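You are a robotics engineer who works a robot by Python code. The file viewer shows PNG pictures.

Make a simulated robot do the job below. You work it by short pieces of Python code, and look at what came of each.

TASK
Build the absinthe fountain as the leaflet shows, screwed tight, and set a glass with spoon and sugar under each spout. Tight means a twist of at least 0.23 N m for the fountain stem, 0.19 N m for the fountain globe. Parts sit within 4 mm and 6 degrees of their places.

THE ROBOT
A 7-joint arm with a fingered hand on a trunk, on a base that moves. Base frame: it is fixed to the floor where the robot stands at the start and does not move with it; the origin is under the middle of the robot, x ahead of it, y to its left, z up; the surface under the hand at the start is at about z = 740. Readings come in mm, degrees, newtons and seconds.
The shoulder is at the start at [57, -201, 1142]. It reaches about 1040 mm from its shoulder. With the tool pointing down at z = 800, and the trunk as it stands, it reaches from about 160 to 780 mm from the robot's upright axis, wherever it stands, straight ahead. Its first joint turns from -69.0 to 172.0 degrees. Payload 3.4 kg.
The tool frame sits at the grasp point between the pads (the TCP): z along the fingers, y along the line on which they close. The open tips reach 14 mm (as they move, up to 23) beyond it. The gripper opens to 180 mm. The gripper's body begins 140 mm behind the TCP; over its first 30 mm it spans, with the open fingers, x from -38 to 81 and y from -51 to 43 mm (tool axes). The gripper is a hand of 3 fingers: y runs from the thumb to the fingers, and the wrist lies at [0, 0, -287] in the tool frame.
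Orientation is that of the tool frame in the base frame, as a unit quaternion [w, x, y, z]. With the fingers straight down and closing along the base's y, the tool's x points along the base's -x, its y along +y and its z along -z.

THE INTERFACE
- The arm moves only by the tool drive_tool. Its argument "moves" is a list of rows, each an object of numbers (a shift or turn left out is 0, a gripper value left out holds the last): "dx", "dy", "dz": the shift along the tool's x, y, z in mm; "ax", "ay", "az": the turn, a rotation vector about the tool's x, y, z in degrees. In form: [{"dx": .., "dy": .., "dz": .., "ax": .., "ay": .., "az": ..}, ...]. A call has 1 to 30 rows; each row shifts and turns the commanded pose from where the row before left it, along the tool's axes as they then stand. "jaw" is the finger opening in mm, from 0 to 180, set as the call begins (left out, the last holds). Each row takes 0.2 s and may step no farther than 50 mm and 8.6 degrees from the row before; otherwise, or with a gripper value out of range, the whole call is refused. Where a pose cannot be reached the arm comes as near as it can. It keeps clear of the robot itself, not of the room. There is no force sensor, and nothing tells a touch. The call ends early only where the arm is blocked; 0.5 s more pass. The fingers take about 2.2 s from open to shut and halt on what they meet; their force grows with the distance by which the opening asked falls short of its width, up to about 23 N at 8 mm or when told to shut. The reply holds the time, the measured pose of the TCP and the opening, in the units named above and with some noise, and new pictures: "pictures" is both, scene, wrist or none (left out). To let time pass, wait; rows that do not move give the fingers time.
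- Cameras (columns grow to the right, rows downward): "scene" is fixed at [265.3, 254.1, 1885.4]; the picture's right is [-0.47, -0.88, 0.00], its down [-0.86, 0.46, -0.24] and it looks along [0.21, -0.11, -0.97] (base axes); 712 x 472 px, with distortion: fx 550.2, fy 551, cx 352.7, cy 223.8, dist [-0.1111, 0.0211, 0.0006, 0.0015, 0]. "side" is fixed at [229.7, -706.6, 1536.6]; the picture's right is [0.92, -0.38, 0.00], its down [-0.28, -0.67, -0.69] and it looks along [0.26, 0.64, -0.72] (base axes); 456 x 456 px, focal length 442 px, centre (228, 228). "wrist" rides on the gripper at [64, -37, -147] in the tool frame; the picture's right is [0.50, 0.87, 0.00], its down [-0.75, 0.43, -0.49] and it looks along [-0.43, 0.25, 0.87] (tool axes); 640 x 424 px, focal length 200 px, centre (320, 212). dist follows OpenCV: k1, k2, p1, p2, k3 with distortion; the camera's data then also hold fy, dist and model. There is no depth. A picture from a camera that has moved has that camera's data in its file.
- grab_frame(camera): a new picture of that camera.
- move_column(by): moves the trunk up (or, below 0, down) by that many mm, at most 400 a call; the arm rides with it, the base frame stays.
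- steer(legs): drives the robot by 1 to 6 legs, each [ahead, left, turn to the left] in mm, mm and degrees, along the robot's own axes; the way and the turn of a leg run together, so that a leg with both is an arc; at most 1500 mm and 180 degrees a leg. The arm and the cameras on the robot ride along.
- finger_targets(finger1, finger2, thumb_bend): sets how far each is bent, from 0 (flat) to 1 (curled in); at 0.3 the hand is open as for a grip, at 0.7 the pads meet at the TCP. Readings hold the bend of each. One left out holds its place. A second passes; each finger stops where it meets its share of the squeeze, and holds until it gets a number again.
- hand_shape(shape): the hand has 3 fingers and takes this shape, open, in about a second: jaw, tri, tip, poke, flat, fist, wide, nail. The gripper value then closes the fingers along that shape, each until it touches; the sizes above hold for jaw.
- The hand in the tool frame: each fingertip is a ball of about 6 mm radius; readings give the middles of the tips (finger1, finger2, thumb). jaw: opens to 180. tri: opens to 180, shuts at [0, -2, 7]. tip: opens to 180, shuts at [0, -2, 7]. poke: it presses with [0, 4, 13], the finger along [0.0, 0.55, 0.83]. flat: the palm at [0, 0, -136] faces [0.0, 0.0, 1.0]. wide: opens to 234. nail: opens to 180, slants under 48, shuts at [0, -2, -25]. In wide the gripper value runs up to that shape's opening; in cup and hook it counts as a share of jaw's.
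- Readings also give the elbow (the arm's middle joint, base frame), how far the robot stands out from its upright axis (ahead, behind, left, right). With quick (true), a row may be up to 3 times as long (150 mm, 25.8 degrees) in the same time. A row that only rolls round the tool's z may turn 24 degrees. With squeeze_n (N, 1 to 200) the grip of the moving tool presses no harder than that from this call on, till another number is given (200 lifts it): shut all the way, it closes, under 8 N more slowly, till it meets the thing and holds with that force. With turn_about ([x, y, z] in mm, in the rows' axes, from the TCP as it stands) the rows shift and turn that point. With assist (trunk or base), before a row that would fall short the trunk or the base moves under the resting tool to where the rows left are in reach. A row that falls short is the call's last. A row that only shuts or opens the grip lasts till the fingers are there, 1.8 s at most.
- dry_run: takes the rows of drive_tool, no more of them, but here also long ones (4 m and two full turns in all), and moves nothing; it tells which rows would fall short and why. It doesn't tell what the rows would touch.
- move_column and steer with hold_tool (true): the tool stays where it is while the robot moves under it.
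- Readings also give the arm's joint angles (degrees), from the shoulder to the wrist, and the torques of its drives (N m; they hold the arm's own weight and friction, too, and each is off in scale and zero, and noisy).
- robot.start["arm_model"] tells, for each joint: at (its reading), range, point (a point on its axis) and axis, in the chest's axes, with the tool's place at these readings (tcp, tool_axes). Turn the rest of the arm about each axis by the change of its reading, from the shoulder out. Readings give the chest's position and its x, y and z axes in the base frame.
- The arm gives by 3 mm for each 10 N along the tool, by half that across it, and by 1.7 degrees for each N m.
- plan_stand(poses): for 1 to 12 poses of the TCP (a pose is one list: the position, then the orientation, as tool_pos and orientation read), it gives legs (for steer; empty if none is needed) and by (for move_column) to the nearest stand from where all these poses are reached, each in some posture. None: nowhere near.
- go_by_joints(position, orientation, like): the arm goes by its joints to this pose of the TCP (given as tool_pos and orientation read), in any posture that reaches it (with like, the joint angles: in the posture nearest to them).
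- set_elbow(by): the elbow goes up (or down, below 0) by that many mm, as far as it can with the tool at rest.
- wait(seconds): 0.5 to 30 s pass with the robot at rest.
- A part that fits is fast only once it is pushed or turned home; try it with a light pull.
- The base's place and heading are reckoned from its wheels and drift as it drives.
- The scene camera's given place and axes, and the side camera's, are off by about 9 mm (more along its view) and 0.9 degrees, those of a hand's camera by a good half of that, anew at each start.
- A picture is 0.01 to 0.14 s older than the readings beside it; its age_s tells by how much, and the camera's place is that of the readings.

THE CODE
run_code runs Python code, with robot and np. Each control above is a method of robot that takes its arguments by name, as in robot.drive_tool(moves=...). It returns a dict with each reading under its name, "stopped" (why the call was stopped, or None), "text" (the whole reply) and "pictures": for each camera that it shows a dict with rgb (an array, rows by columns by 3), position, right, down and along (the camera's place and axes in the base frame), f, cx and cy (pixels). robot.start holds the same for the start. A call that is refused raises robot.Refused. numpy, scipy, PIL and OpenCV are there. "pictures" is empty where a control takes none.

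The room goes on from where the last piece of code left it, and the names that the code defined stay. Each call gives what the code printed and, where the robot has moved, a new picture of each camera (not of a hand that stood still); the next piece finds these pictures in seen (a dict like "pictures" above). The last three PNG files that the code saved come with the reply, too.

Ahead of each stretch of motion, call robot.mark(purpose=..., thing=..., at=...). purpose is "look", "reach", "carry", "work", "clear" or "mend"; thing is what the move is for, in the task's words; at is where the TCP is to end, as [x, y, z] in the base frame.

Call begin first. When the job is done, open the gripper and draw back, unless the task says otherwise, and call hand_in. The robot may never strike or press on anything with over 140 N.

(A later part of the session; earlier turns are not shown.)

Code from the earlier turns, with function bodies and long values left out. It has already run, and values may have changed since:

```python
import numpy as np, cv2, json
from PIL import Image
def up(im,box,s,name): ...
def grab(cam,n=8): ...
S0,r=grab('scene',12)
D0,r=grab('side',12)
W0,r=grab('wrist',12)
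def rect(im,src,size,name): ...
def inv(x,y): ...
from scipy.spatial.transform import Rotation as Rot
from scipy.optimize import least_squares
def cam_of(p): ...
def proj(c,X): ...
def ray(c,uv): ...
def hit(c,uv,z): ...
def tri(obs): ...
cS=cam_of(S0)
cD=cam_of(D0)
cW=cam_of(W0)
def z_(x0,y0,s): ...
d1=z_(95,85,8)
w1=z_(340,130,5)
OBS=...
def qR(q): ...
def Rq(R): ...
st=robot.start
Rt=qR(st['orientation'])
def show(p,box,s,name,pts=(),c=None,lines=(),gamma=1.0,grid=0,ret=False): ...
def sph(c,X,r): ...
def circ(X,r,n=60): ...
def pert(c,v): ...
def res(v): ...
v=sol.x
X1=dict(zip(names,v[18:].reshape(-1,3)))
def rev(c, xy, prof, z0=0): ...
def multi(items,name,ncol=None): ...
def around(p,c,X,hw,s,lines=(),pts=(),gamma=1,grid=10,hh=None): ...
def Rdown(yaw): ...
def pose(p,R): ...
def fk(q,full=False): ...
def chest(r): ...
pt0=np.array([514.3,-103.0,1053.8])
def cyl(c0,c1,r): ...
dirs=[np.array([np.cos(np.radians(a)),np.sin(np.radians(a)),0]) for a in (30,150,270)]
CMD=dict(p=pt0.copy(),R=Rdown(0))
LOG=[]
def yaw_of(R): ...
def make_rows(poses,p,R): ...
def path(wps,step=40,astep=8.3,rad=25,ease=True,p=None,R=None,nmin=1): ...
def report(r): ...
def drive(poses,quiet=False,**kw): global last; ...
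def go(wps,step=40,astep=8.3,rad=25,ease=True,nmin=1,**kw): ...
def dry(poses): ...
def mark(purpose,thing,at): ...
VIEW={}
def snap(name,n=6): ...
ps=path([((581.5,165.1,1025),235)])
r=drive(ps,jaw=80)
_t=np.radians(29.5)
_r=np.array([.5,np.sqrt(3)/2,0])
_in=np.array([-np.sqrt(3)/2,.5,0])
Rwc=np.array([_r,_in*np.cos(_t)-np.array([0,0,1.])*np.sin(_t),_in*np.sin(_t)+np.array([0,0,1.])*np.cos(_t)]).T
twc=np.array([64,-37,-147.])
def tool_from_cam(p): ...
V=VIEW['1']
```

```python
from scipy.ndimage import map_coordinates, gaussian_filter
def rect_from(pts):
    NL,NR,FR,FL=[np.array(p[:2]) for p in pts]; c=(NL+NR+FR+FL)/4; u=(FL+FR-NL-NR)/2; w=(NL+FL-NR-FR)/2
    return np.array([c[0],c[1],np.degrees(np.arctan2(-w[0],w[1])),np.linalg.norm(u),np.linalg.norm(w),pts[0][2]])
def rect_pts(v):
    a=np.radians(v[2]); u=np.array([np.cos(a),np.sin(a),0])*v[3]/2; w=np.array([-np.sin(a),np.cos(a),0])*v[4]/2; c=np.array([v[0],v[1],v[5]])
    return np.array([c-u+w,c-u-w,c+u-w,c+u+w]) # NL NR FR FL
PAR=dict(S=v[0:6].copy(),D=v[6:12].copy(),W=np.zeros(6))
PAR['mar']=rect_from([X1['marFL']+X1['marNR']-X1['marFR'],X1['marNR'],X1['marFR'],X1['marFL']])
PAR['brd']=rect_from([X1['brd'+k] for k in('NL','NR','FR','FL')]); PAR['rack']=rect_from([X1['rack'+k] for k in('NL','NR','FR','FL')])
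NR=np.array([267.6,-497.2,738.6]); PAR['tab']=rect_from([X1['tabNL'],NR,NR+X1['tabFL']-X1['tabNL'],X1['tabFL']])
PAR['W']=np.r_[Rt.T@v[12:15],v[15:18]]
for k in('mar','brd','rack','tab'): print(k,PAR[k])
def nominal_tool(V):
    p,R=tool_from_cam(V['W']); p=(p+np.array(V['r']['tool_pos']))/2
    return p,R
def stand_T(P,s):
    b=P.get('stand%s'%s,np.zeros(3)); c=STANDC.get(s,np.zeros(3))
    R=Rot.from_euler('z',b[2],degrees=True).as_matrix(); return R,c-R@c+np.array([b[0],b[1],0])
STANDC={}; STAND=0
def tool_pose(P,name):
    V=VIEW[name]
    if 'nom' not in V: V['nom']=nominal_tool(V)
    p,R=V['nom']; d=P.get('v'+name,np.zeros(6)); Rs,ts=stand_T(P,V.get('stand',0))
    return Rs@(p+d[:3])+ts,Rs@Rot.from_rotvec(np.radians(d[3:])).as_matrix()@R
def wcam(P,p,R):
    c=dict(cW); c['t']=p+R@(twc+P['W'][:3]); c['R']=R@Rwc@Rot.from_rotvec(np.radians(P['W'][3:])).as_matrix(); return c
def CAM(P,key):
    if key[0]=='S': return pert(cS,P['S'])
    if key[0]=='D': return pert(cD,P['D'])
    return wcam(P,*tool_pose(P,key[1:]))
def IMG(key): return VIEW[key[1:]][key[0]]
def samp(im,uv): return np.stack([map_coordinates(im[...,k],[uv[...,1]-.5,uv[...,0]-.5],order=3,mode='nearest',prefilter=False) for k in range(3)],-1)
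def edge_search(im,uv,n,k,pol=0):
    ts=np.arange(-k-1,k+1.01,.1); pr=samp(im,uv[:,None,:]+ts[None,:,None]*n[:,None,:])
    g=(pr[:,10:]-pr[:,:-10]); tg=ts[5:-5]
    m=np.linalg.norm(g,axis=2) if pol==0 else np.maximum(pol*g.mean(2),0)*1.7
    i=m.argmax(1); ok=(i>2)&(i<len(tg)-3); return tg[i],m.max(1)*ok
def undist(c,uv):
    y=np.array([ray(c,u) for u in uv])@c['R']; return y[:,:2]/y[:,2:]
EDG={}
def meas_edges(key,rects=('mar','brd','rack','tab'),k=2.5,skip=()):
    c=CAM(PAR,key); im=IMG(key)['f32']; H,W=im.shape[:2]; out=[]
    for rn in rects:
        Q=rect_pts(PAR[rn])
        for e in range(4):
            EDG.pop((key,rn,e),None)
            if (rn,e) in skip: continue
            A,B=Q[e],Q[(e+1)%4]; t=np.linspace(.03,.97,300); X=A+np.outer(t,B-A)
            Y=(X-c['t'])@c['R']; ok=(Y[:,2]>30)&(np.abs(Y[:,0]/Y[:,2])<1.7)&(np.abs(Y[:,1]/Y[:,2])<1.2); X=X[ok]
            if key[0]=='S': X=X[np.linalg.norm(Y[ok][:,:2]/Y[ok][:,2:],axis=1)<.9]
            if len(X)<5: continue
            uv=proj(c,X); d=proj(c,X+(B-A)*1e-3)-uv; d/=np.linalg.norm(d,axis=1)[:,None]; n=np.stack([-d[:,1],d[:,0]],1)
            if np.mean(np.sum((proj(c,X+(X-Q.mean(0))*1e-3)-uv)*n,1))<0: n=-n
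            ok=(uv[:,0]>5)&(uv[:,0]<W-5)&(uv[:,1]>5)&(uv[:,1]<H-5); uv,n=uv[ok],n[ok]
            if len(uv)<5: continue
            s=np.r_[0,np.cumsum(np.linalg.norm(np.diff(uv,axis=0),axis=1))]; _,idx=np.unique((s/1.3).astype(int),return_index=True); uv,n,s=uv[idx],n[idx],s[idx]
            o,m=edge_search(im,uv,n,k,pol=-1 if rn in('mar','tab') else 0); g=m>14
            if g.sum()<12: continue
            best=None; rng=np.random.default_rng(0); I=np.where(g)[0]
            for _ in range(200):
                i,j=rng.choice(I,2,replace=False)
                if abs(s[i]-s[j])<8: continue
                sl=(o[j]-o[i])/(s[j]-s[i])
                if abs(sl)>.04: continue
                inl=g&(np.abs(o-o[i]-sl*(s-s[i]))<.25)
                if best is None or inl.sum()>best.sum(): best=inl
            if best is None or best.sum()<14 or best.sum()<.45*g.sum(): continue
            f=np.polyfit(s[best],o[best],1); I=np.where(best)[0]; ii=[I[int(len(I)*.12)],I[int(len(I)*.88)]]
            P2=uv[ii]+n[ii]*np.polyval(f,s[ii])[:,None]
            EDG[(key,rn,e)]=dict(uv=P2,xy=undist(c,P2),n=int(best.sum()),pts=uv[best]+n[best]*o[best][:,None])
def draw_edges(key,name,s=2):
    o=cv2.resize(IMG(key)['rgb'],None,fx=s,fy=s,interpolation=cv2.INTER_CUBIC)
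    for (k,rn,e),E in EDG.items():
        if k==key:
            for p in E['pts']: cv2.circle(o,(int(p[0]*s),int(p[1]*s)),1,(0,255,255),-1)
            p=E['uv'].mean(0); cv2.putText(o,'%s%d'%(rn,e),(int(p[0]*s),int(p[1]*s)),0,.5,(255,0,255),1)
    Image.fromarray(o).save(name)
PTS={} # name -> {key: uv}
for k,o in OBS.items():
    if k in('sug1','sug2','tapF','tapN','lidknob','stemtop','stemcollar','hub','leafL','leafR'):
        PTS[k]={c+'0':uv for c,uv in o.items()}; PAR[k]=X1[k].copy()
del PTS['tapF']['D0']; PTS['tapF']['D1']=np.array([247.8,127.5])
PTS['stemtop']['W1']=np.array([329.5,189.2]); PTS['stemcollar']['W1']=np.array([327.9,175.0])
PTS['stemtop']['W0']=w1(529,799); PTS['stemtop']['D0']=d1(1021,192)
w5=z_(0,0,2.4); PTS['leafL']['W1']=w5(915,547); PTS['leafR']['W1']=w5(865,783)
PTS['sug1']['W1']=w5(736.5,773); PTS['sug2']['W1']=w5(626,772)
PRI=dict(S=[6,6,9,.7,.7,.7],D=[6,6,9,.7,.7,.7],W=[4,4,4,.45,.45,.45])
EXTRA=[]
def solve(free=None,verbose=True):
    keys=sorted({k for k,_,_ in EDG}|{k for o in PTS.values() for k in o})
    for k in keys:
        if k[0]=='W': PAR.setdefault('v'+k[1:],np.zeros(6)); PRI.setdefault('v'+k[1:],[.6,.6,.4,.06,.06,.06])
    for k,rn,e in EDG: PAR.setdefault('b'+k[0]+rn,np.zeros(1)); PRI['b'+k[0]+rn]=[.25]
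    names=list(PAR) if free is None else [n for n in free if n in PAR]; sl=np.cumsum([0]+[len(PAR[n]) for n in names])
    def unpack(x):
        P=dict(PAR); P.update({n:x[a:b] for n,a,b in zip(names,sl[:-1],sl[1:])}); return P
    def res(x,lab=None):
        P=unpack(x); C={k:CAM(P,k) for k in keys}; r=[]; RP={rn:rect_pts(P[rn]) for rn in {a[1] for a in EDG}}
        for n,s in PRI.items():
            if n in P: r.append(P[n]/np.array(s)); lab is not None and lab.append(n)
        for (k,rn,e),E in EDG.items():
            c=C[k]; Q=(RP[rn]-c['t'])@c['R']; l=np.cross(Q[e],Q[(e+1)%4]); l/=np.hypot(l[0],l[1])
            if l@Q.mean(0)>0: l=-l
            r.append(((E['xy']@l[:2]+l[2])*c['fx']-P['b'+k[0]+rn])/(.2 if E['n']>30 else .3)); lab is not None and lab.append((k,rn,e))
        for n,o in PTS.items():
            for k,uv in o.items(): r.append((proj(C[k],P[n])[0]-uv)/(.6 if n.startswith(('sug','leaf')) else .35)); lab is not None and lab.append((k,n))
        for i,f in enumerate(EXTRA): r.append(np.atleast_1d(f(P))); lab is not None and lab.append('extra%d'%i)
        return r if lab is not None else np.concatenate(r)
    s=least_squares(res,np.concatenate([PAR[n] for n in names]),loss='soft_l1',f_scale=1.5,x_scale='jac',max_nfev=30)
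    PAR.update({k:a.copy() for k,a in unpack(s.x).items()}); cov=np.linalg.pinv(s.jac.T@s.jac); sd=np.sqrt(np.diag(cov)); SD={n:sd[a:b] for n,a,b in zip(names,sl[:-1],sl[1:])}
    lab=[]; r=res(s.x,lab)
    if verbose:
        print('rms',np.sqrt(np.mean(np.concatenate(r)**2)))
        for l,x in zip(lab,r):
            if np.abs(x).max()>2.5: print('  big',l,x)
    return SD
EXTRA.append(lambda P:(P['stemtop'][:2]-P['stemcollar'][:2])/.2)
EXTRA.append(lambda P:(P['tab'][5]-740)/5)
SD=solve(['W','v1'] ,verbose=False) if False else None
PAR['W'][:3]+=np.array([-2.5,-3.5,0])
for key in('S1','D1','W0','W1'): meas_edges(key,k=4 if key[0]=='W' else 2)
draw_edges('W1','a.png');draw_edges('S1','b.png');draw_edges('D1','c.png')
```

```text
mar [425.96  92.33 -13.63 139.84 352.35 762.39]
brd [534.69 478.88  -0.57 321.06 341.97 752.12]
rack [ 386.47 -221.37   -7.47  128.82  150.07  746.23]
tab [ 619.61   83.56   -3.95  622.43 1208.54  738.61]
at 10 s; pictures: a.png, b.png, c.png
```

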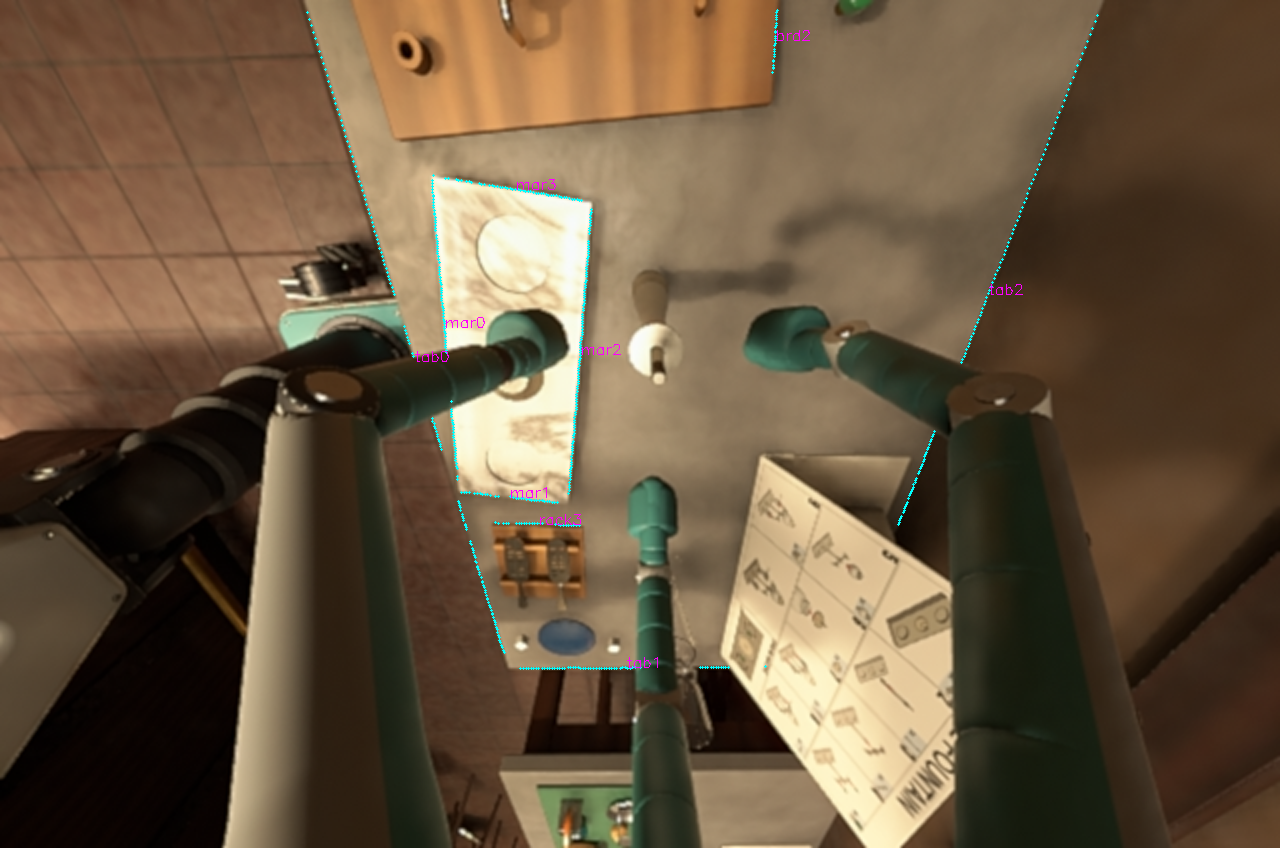

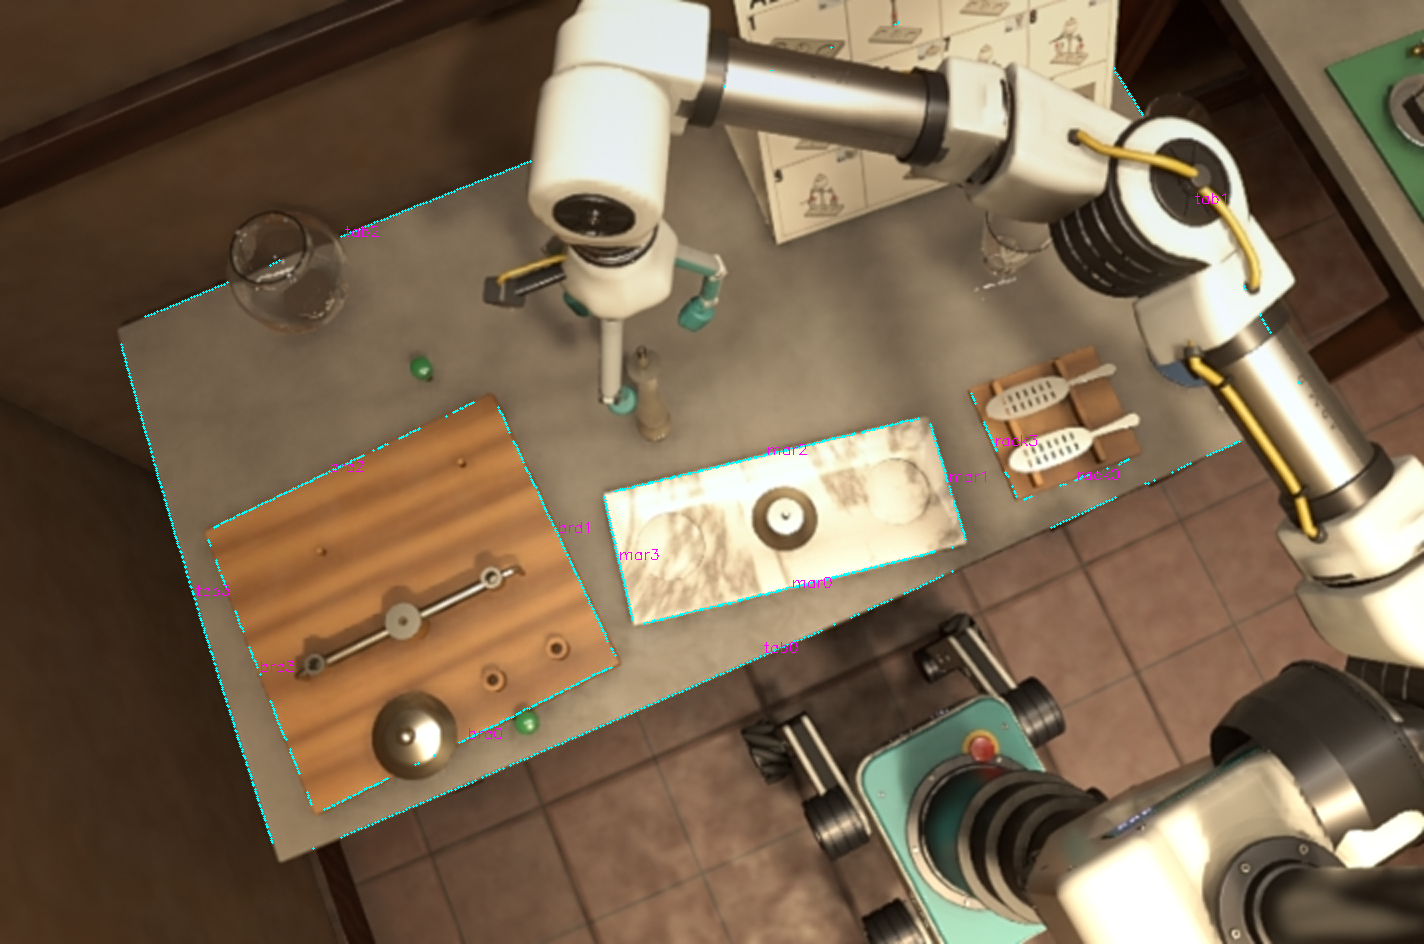

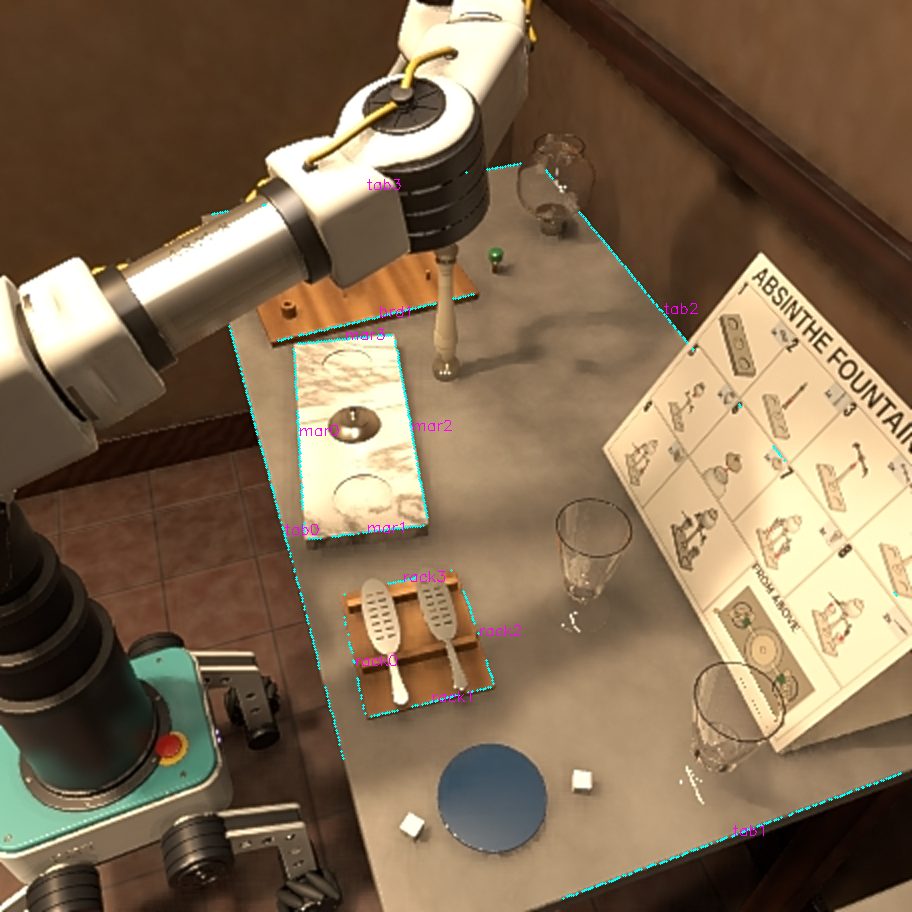

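```python
_es=edge_search
def edge_search(im,uv,n,k,pol=0):
    if pol=='or':
        im2=np.repeat((im[...,0]-im[...,2]*1.0)[...,None],3,2); return _es(im2,uv,n,k,-1)
    return _es(im,uv,n,k,pol)
import inspect,re
_me=meas_edges
def meas_edges(key,rects=('mar','brd','rack','tab'),k=2.5,skip=()):
    global edge_search
    es=edge_search
    def tmp(im,uv,n,k,pol=0): return es(im,uv,n,k,'or' if pol==0 else pol)
    edge_search=tmp
    try: _me(key,rects,k,skip)
    finally: edge_search=es
for key in('S1','D1','W0','W1'): meas_edges(key,k=4 if key[0]=='W' else 2)
SD=solve()
for key in('S1','D1','W0','W1'): meas_edges(key,k=2)
SD=solve()
def pp(*ks):
    for k in ks: print(k,PAR[k],'+-',SD.get(k))
pp('S','D','W','v0','v1','mar','brd','rack','tab','stemtop','stemcollar'); print({k:v for k,v in PAR.items() if k[0]=='b' and k!='brd'})
multi([show(W0,(300,265,360,424),6,None,grid=10,gamma=.7,ret=True),show(VIEW['1']['W'],(300,230,360,424),6,None,grid=10,gamma=.7,ret=True)],'a.png')
show(VIEW['1']['W'],(125,140,335,230),7,'b.png',grid=10,gamma=.7)
show(VIEW['1']['W'],(335,140,545,230),7,'c.png',grid=10,gamma=.7)
```

```text
rms 0.5590167599965657
  big ('S1', 'tab', 1) [-2.5   0.63]
  big ('W1', 'sug1') [-0.12  3.18]
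rms 0.5676071717906119
  big ('S1', 'tab', 1) [-2.68  0.51]
  big ('W1', 'sug1') [-0.08  3.13]
S [ 5.73  1.21 -4.93  0.52 -0.4  -0.65] +- [2.77 2.43 4.96 0.1  0.09 0.26]
D [-3.18 -0.95  5.8   0.49  0.5   0.05] +- [3.99 4.12 3.96 0.08 0.19 0.2 ]
W [-2.84 -4.88 -0.06  0.32 -0.19 -0.09] +- [1.26 1.25 2.89 0.06 0.14 0.23]
v0 [ 0.04 -0.02 -0.08 -0.01  0.01  0.01] +- [0.6  0.6  0.33 0.05 0.05 0.05]
v1 [-0.06  0.02  0.08 -0.01 -0.   -0.01] +- [0.6  0.6  0.33 0.05 0.05 0.05]
mar [426.61  87.26 -13.64 140.41 351.81 762.06] +- [1.16 1.08 0.27 0.94 1.94 3.44]
brd [535.92 472.66  -0.76 321.74 341.83 752.81] +- [2.25 2.53 0.27 1.84 1.98 3.49]
rack [ 387.36 -226.49   -7.43  130.55  150.76  745.65] +- [1.68 1.67 0.28 0.85 0.95 3.48]
tab [ 619.61   78.19   -4.11  621.66 1206.26  739.71] +- [0.72 0.82 0.27 3.34 6.29 3.52]
stemtop [582.59 159.8  982.76] +- [0.9  0.98 3.03]
stemcollar [582.67 159.86 941.05] +- [0.9  0.98 3.09]
{'bSmar': array([0.08]), 'bSbrd': array([0.01]), 'bSrack': array([0.06]), 'bStab': array([0.08]), 'bDmar': array([0.16]), 'bDbrd': array([-0.02]), 'bDrack': array([0.04]), 'bDtab': array([0.11]), 'bWmar': array([0.18]), 'bWbrd': array([0.07]), 'bWrack': array([0.09]), 'bWtab': array([0.2])}
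at 10 s; pictures: a.png, b.png, c.png
```

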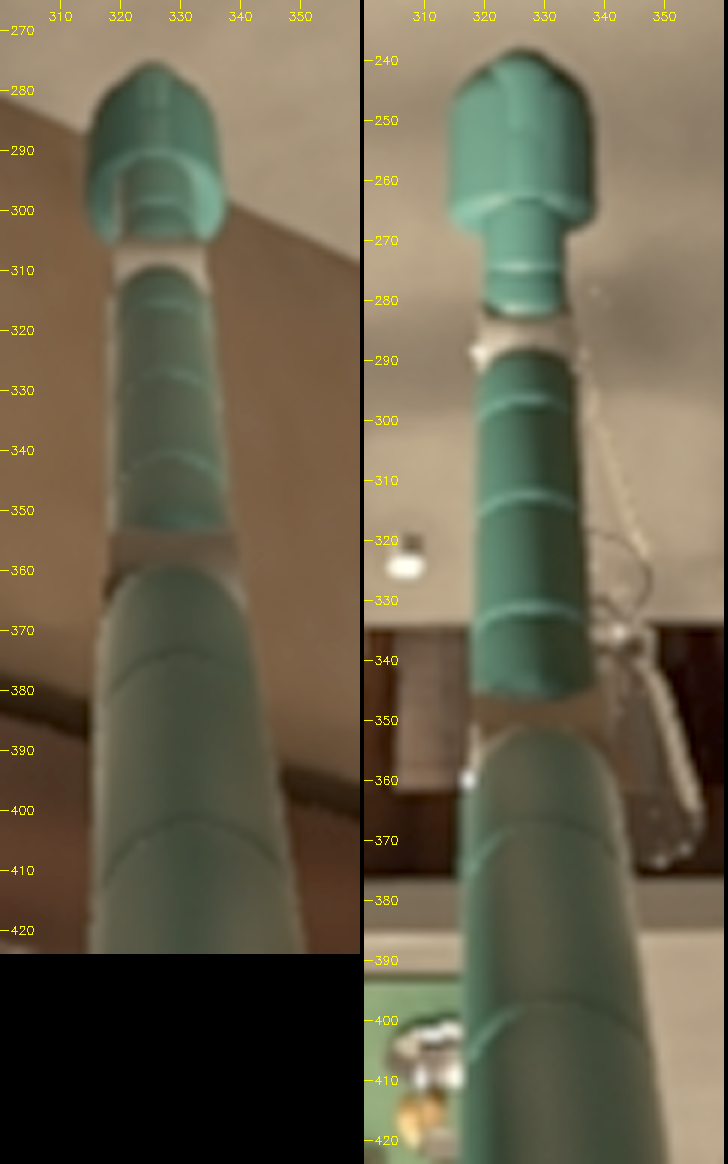

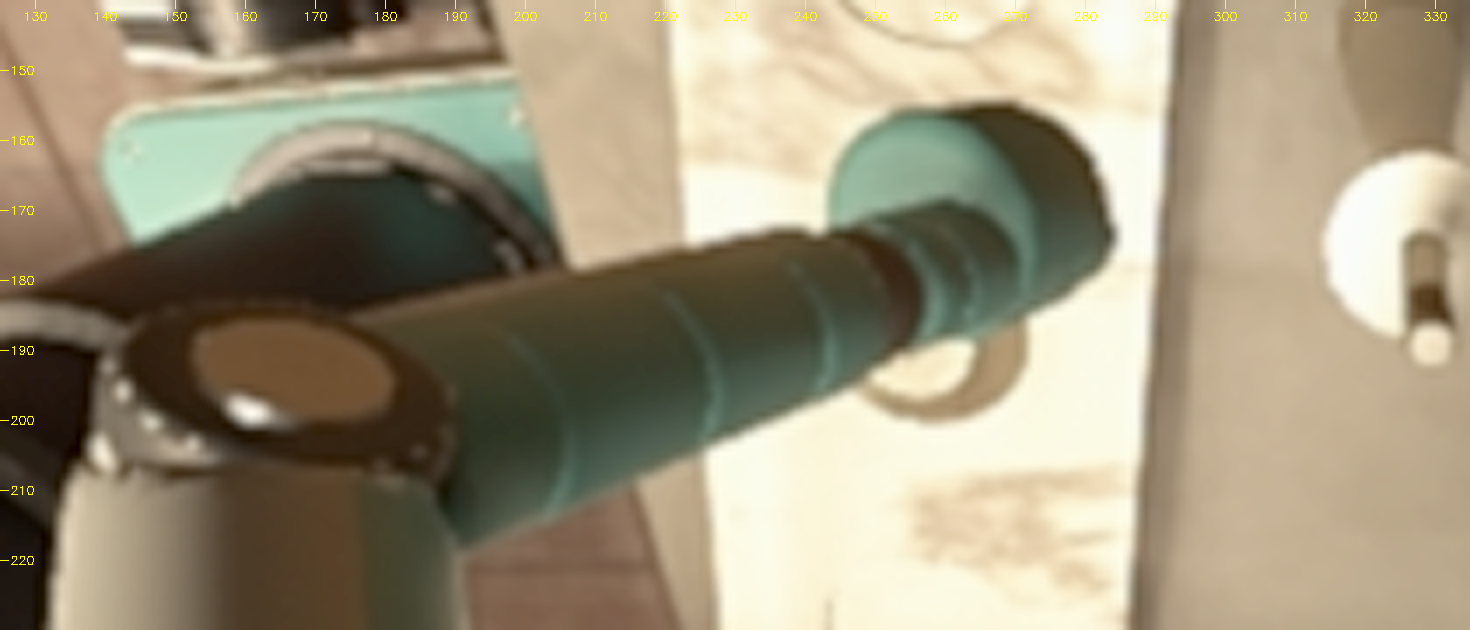

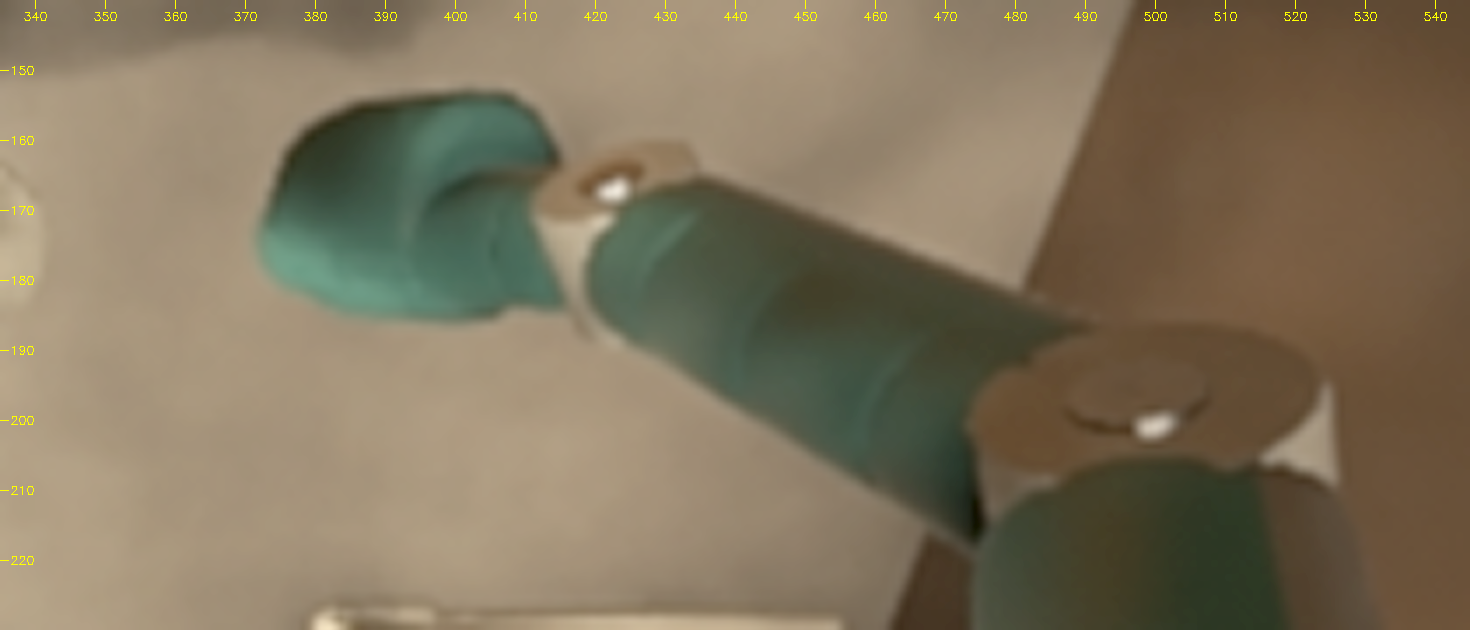

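```python
PAR['rb']=np.array([6.3]); PRI.pop('rb',None)
TIPOBS=[('1',0,(371.9,174.8)),('1',2,(284.2,174.2)),('1',1,(326.2,237.9)),('0',1,(325.5,275.2))]
def tipres(P):
    c=wcam(P,np.zeros(3),np.eye(3)); r=[(P['rb'][0]-6.3)/1.]
    for vn,i,uv in TIPOBS:
        T=np.array(VIEW[vn]['r']['fingertips'][i]); v=ray(c,np.array(uv)); d=T-c['t']
        r.append((np.linalg.norm(d-v*(d@v))-P['rb'][0])/.5)
    for uv,dep in (((326.2,255),180),((327.2,300),150),((333.0,420),88),((325.7,290),215)):
        v=ray(c,np.array(uv,float)); X=c['t']+v*dep/(v@c['R'][:,2]); r.append((X@_r)/.3)
    return np.array(r)
EXTRA.append(tipres)
PTS['sug1'].pop('W1');PTS['sug2'].pop('W1')
SD=solve(); pp('S','D','W','v0','v1','mar','tab','stemtop','stemcollar','rb'); print(tipres(PAR)); print(tool_pose(PAR,'1')[0])
zt=PAR['tab'][5]; xy=PAR['stemcollar'][:2]; zc=PAR['stemcollar'][2]
L=rev(None,xy,[(17,0),(17,10),(16,zc-zt),(16,zc-zt-6),(13,zc-zt-18),(3.5,PAR['stemtop'][2]-zt)],zt)
multi([around(D0,CAM(PAR,'D0'),[*xy,945],15,16,L,hh=25),around(D0,CAM(PAR,'D0'),[*xy,945],15,16,hh=25),around(VIEW['1']['D'],CAM(PAR,'D1'),[*xy,760],15,16,L,hh=25)],'a.png')
multi([around(W0,CAM(PAR,'W0'),[*xy,945],22,16,L,hh=25,gamma=.7),around(VIEW['1']['W'],CAM(PAR,'W1'),[*xy,900],22,12,L,hh=35)],'b.png')
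m=PAR['mar']; L=rev(None,m[:2],[(34,0),(34,2),(19,12),(3.5,12),(3.5,26)],m[5])
multi([around(VIEW['1']['D'],CAM(PAR,'D1'),[*m[:2],770],20,16,L),around(VIEW['1']['D'],CAM(PAR,'D1'),[*m[:2],770],20,16)],'c.png')
```

```text
rms 0.5384425605615113
  big ('S1', 'tab', 1) [-2.59  0.58]
S [ 6.33  1.06 -7.38  0.52 -0.4  -0.65] +- [2.31 1.95 4.16 0.1  0.08 0.16]
D [-2.55  0.33  3.79  0.49  0.5   0.05] +- [2.86 2.99 3.3  0.08 0.13 0.13]
W [-3.04 -4.41  1.46  0.33 -0.2  -0.1 ] +- [0.85 0.58 1.66 0.06 0.09 0.15]
v0 [ 0.17 -0.11 -0.07 -0.01  0.01  0.  ] +- [0.55 0.58 0.33 0.05 0.05 0.05]
v1 [-0.2   0.1   0.08 -0.01 -0.   -0.01] +- [0.55 0.58 0.33 0.05 0.05 0.05]
mar [426.93  87.24 -13.64 140.24 351.31 761.19] +- [0.85 0.75 0.17 0.8  1.5  1.4 ]
tab [ 619.62   78.16   -4.11  620.78 1204.48  738.94] +- [0.67 0.77 0.17 2.62 4.83 1.52]
stemtop [582.7  159.66 981.58] +- [0.66 0.83 1.42]
stemcollar [582.77 159.72 939.92] +- [0.66 0.82 1.37]
rb [5.09] +- [0.56]
[-1.21 -0.86  0.46 -0.6   0.41 -1.2  -1.3   0.62  0.48]
[ 579.86  165.07 1025.71]
at 10 s; pictures: a.png, b.png, c.png
```

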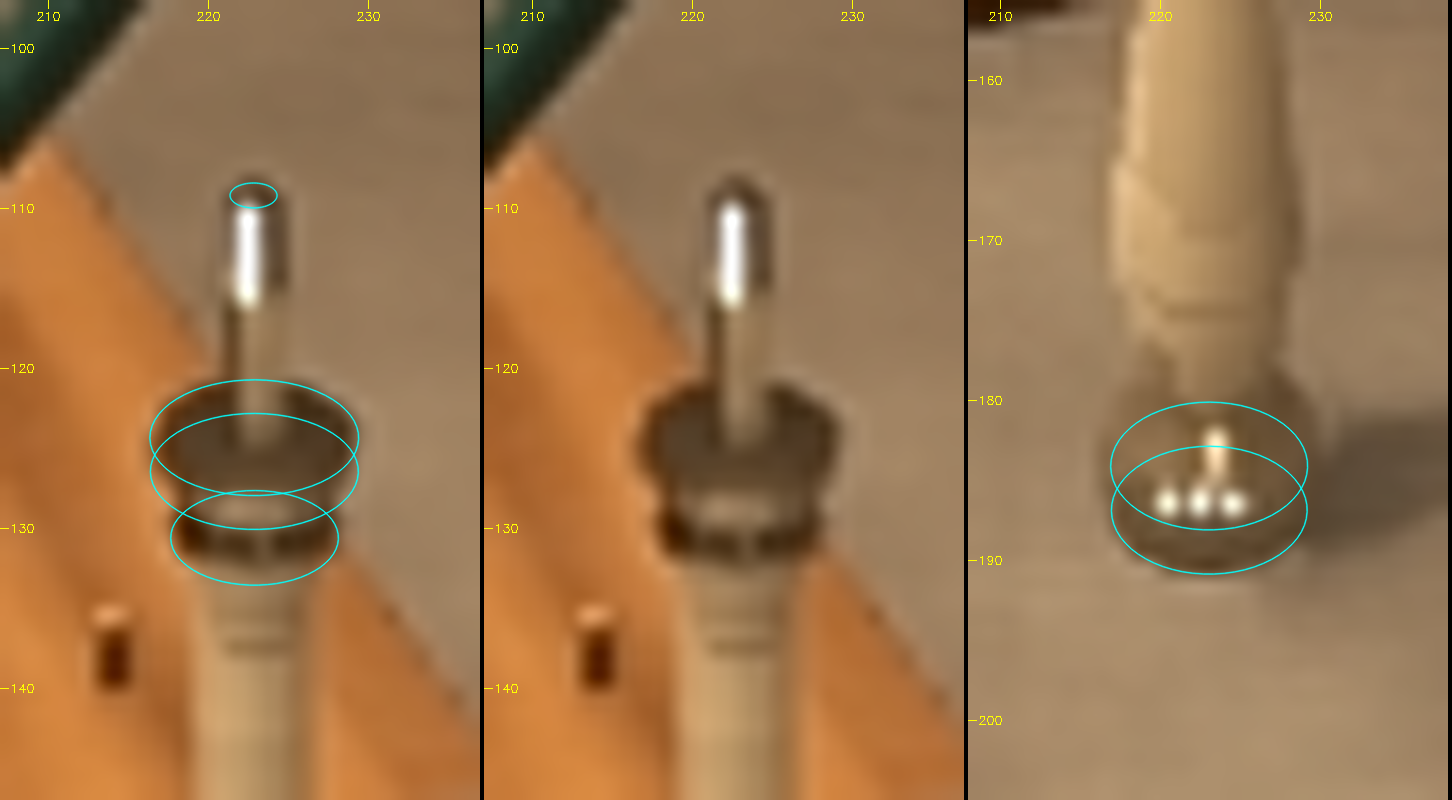

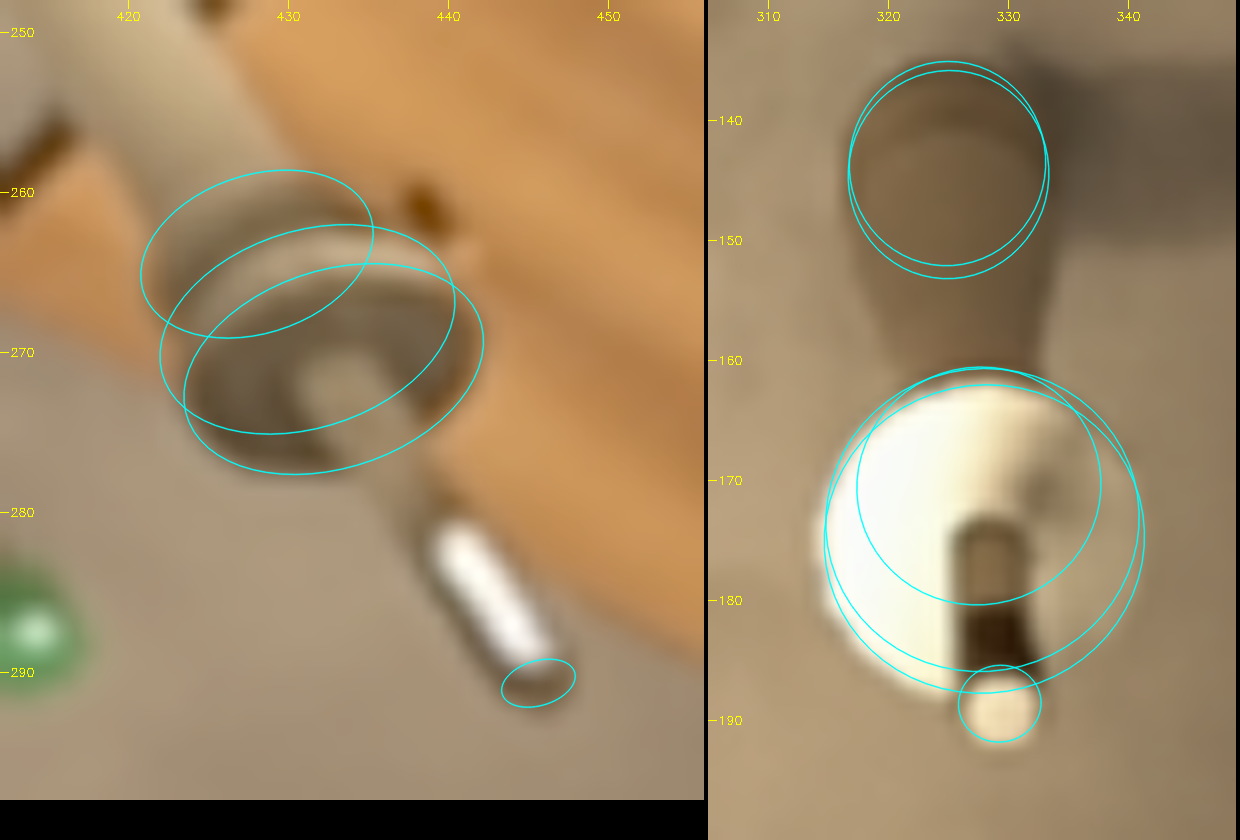

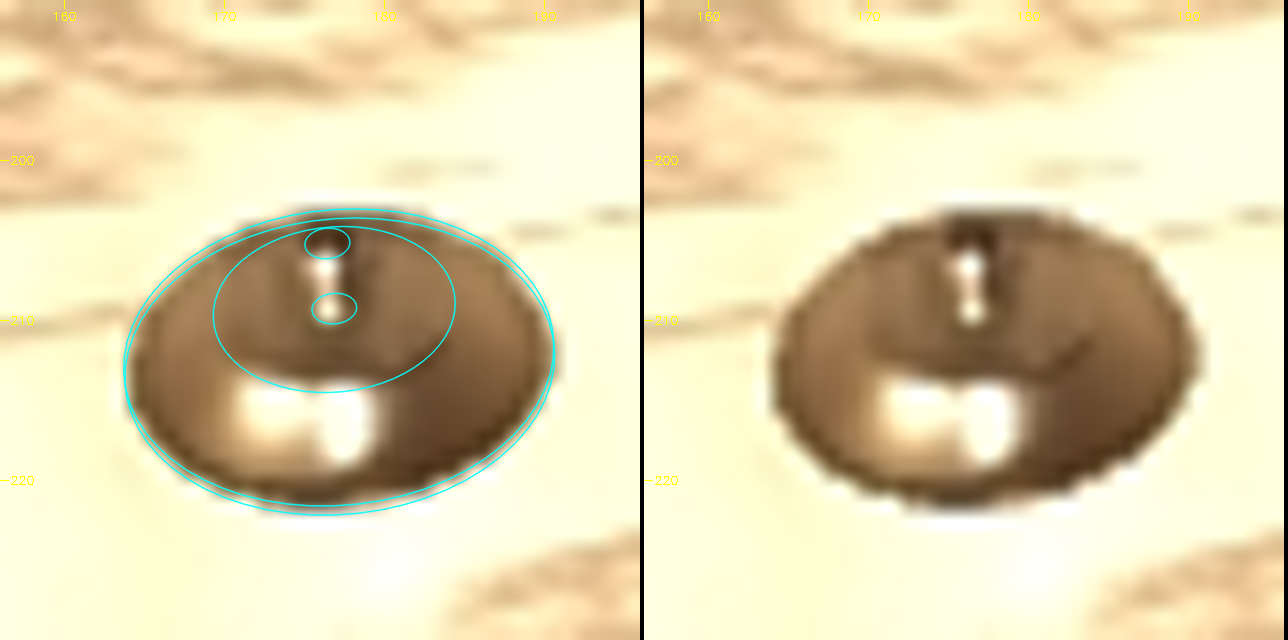

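```python
ct=wcam(PAR,np.zeros(3),np.eye(3))
def fplane(uv,off):
    d=dirs[0]; n=np.array([d[1],-d[0],0]); v=ray(ct,np.array(uv,float)); X=ct['t']+v*((off-ct['t']@n)/(v@n)); return np.array([X@d,X[2]])
print('open j2',fplane((518,194.5),9),'j3',fplane((475,146),7.5))
print('80 j2',fplane((497.5,196),9),'j3',fplane((422.5,165.5),7.5))
for uv in [(371.9,174.8),(375,180),(380,183),(390,185.5),(400,185.8),(406,184),(378,160),(390,154),(405,153)]: print(uv,fplane(uv,0))
# stem profile from the side view
def unroll(key,xy,z0,z1,hw=25,s=8,gamma=.8):
    c=CAM(PAR,key); v=np.r_[xy,0]-np.r_[c['t'][:2],0]; v/=np.linalg.norm(v); n=np.array([v[1],-v[0],0])
    a,b=np.meshgrid(np.arange(-hw,hw,1/s),np.arange(z1,z0,-1/s)); X=np.r_[xy,0]+a[...,None]*n+b[...,None]*np.array([0,0,1.])
    uv=proj(c,X.reshape(-1,3)).reshape(a.shape+(2,)).astype(np.float32)-.5
    o=cv2.remap(IMG(key)['rgb'],uv[...,0],uv[...,1],cv2.INTER_CUBIC); o=np.ascontiguousarray((255*(o/255.)**gamma).astype(np.uint8))
    for z in range(int(z0)//10*10+10,int(z1),10):
        y=int((z1-z)*s); cv2.line(o,(0,y),(10,y),(255,255,0)); cv2.putText(o,str(z),(12,y+4),0,.4,(255,255,0))
    for x in range(-(int(hw)//10)*10,int(hw)+1,10):
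        cv2.line(o,(int((x+hw)*s),0),(int((x+hw)*s),10),(255,255,0))
    return o
multi([unroll('D0',xy,870,995),unroll('W0',xy,870,995),unroll('D1',xy,725,850)],'a.png')
```

```text
open j2 [ 75.83 -83.41] j3 [ 91.86 -36.21]
80 j2 [ 71.75 -80.18] j3 [ 67.06 -29.37]
(371.9, 174.8) [41.57 10.79]
(375, 180) [41.3  -0.93]
(380, 183) [43.   -9.44]
(390, 185.5) [ 47.3 -19.7]
(400, 185.8) [ 51.96 -26.07]
(406, 184) [ 55.4  -27.35]
(378, 160) [53.15 34.56]
(390, 154) [64.2  33.68]
(405, 153) [72.41 19.39]
at 10 s; pictures: a.png
```

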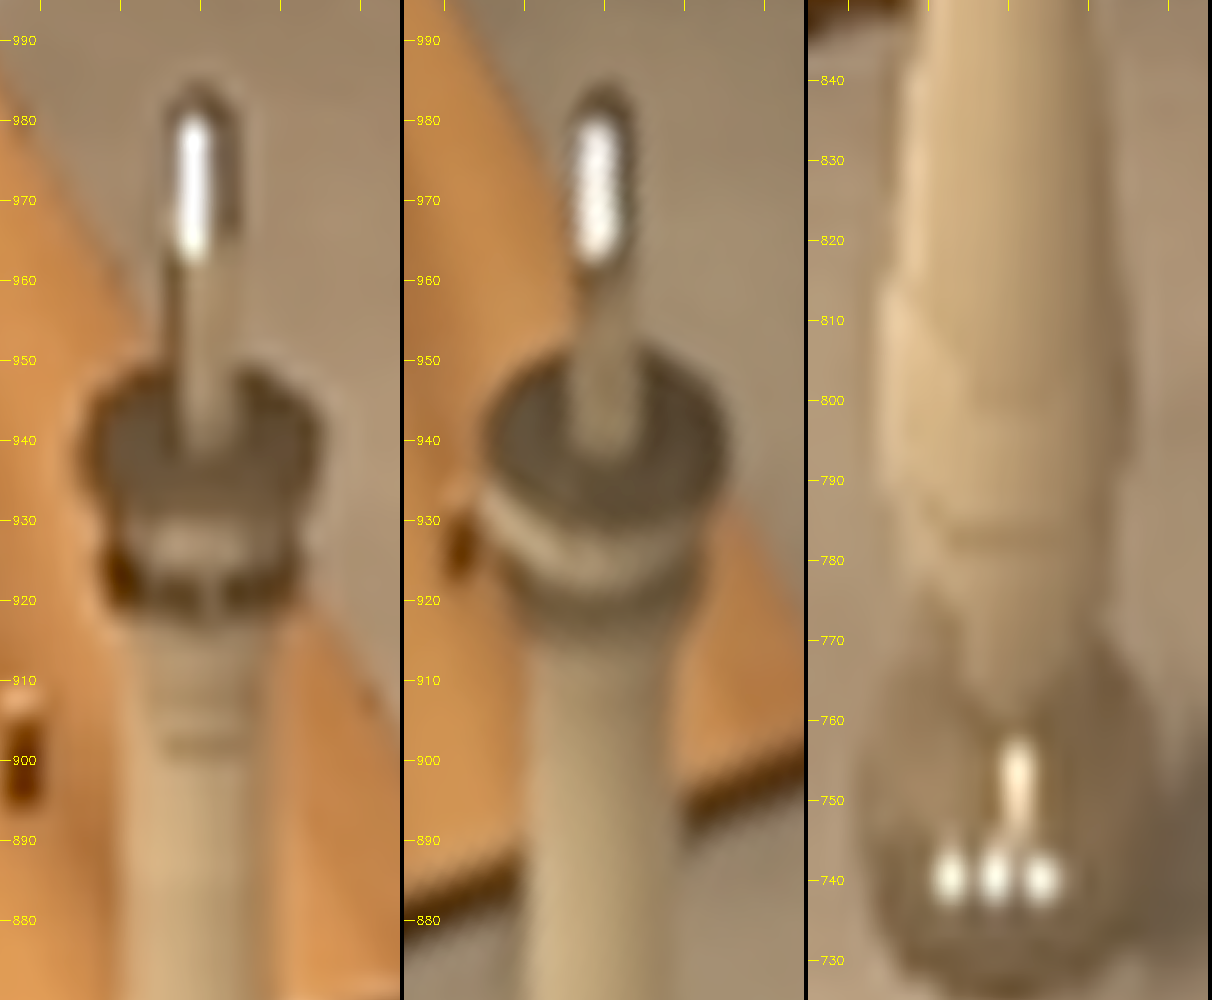

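```python
mark('reach','fountain stem',(582.8,159.7,937))
r=go([((584.1,159.7,1000),None),((584.1,159.7,937),None)],step=22,jaw=46); print(r['fingertips'])
def reg(name,stand=None,k=3,rects=('mar','brd','rack','tab'),full=True):
    global SD
    V=snap(name); V['stand']=STAND; 
    meas_edges('W'+name,rects,k=k); SD=solve(None if full else ['v'+name,'stand%s'%STAND],verbose=False); meas_edges('W'+name,rects,k=1.5); SD=solve(None if full else ['v'+name,'stand%s'%STAND])
    p,R=tool_pose(PAR,name); print(name,'edges',[(rn,e) for (kk,rn,e) in EDG if kk=='W'+name]); print(' tool',p,'cam-read',tool_from_cam(V['W'])[0],'cmd',CMD['p'],'tilt',R[:2,2]*57.3); return V
V=reg('2'); pp('W','stemcollar','stemtop','mar')
xy=PAR['stemcollar'][:2]; L=[circ(PAR['stemcollar'],16),circ(PAR['stemtop'],3.5),circ([*xy,PAR['tab'][5]+5],17)]
show(V['W'],(270,130,390,260),9,'a.png',(),CAM(PAR,'W2'),L,grid=10,gamma=.8)
```

```text
t 11.4 pos [582.4, 160.6, 938.8] err [-1.7  0.9  1.8] rot [ 0.15 -0.05 -0.13] gap 46.9 stop None
   q [102.1, -0.8, -84.8, 60.0, -88.2, 96.9, -83.7] tau [21.48, 1.34, 6.74, -0.86, 0.88, 0.02, 0.12]
[[25.8, 15.2, 6.8], [-24.2, 15.3, 7.3], [-0.3, -29.0, 6.9]]
rms 0.5322122009235454
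  big ('S1', 'tab', 1) [-2.54  0.58]
2 edges [('mar', 0), ('mar', 1), ('mar', 2), ('mar', 3), ('brd', 0), ('brd', 1), ('rack', 0), ('rack', 1), ('rack', 2), ('rack', 3), ('tab', 0), ('tab', 1), ('tab', 2)]
 tool [583.01 160.08 937.97] cam-read [582.94 159.11 937.58] cmd [584.1 159.7 937. ] tilt [0.02 0.11]
W [-3.29 -4.29  1.81  0.34 -0.19 -0.12] +- [0.76 0.53 1.53 0.05 0.08 0.14]
stemcollar [582.48 159.31 940.21] +- [0.59 0.72 1.35]
stemtop [582.4  159.24 981.77] +- [0.59 0.72 1.4 ]
mar [426.98  86.92 -13.61 139.81 350.39 761.86] +- [0.7  0.69 0.16 0.7  1.28 1.26]
at 11 s; pictures: scene, wrist, side, a.png
```

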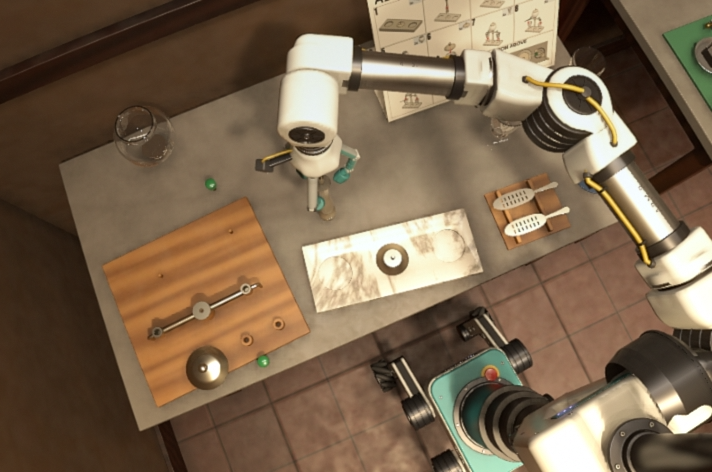

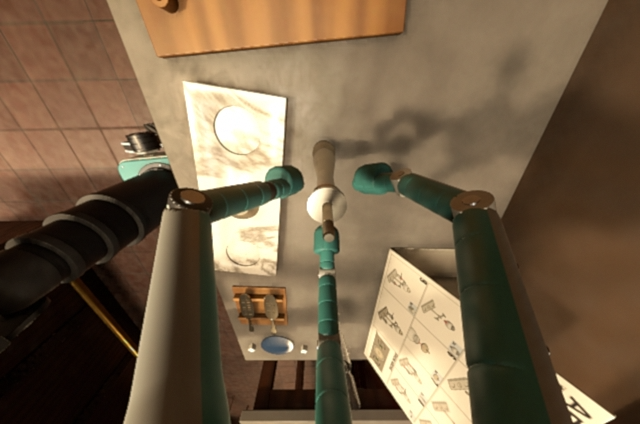

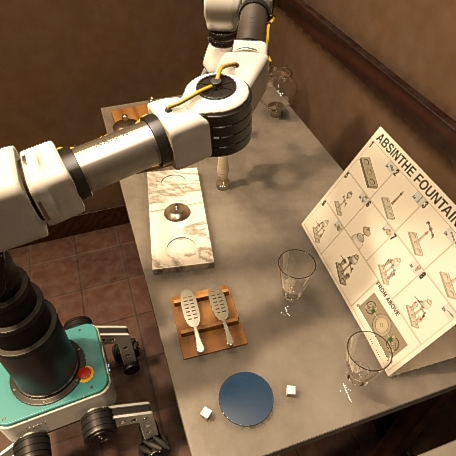

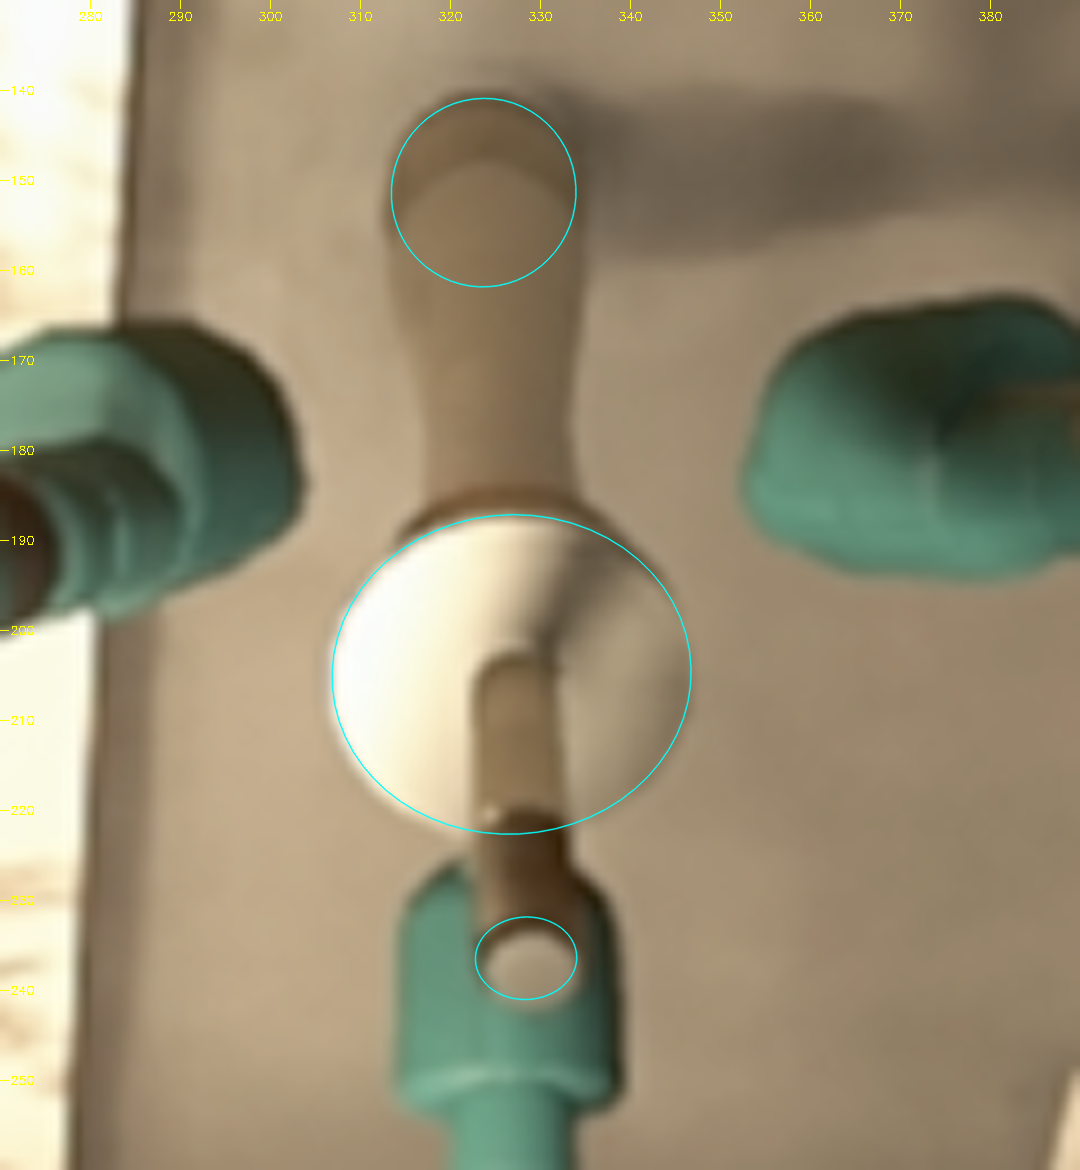

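```python
PTS['stemtop']['W2']=np.array([328.6,237.4]); PTS['stemcollar']['W2']=np.array([326.6,204.8])
def grip(jaw,**kw):
    r=drive([(CMD['p'],CMD['R'])],jaw=jaw,**kw); print('  ',r['fingertips'],r['bend']); return r
r=grip(0); print(r['text'])
V=reg('3')
L=[circ(PAR['stemcollar'],16),circ(PAR['stemtop'],3.5),circ([*xy,PAR['tab'][5]+5],17)]
show(V['W'],(270,130,390,260),9,'a.png',(),CAM(PAR,'W3'),L,grid=10,gamma=.8)
```

```text
t 13.9 pos [582.8, 160.2, 938.8] err [-1.3  0.5  1.8] rot [ 0.15 -0.05 -0.13] gap 21.1 stop None
   q [102.1, -0.8, -84.8, 60.1, -88.2, 96.9, -83.6] tau [22.99, 1.67, 9.19, -0.36, 1.22, 0.18, 0.15]
   [[11.9, 6.7, 6.3], [-13.4, 9.0, 7.2], [0.0, -13.3, 6.5]] [0.67, 0.66, 0.65]
clock: 13.9
tool_pos: [582.8, 160.2, 938.8]
orientation: [-0.001, 0.888, 0.461, 0.001]
finger_gap: 21.1
shape: jaw
bend: [0.67, 0.66, 0.65]
fingertips: [[11.9, 6.7, 6.3], [-13.4, 9.0, 7.2], [0.0, -13.3, 6.5]]
joint angles: [102.1, -0.8, -84.8, 60.1, -88.2, 96.9, -83.6]
joint torques: [22.99, 1.67, 9.19, -0.36, 1.22, 0.18, 0.15]
elbow: [440.7, -162.4, 1180.3]
joints allow a turn about the tool's z of: [260.0, -80.0]
trunk travel left (down, up): [-254.0, 288.0]
robot x, y, heading: [-0.5, 2.4, 0.0]
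stands out: [691.0, 255.0, 260.0, 262.0]
chest position: [41.0, -1.4, 1147.8]
chest axes: [[0.9923, 0.0002, -0.1235], [0.0, 1.0, 0.0012], [0.1235, -0.0012, 0.9923]]
rms 0.5457868595248594
  big ('S1', 'tab', 1) [-2.57  0.61]
  big ('W0', 'stemtop') [-0.11  3.12]
3 edges [('mar', 0), ('mar', 1), ('mar', 2), ('mar', 3), ('brd', 0), ('brd', 1), ('rack', 0), ('rack', 1), ('rack', 2), ('rack', 3), ('tab', 0), ('tab', 1), ('tab', 2)]
 tool [583.32 159.57 937.91] cam-read [583.36 158.68 937.6 ] cmd [584.1 159.7 937. ] tilt [0.02 0.08]
at 14 s; pictures: scene, wrist, side, a.png
```

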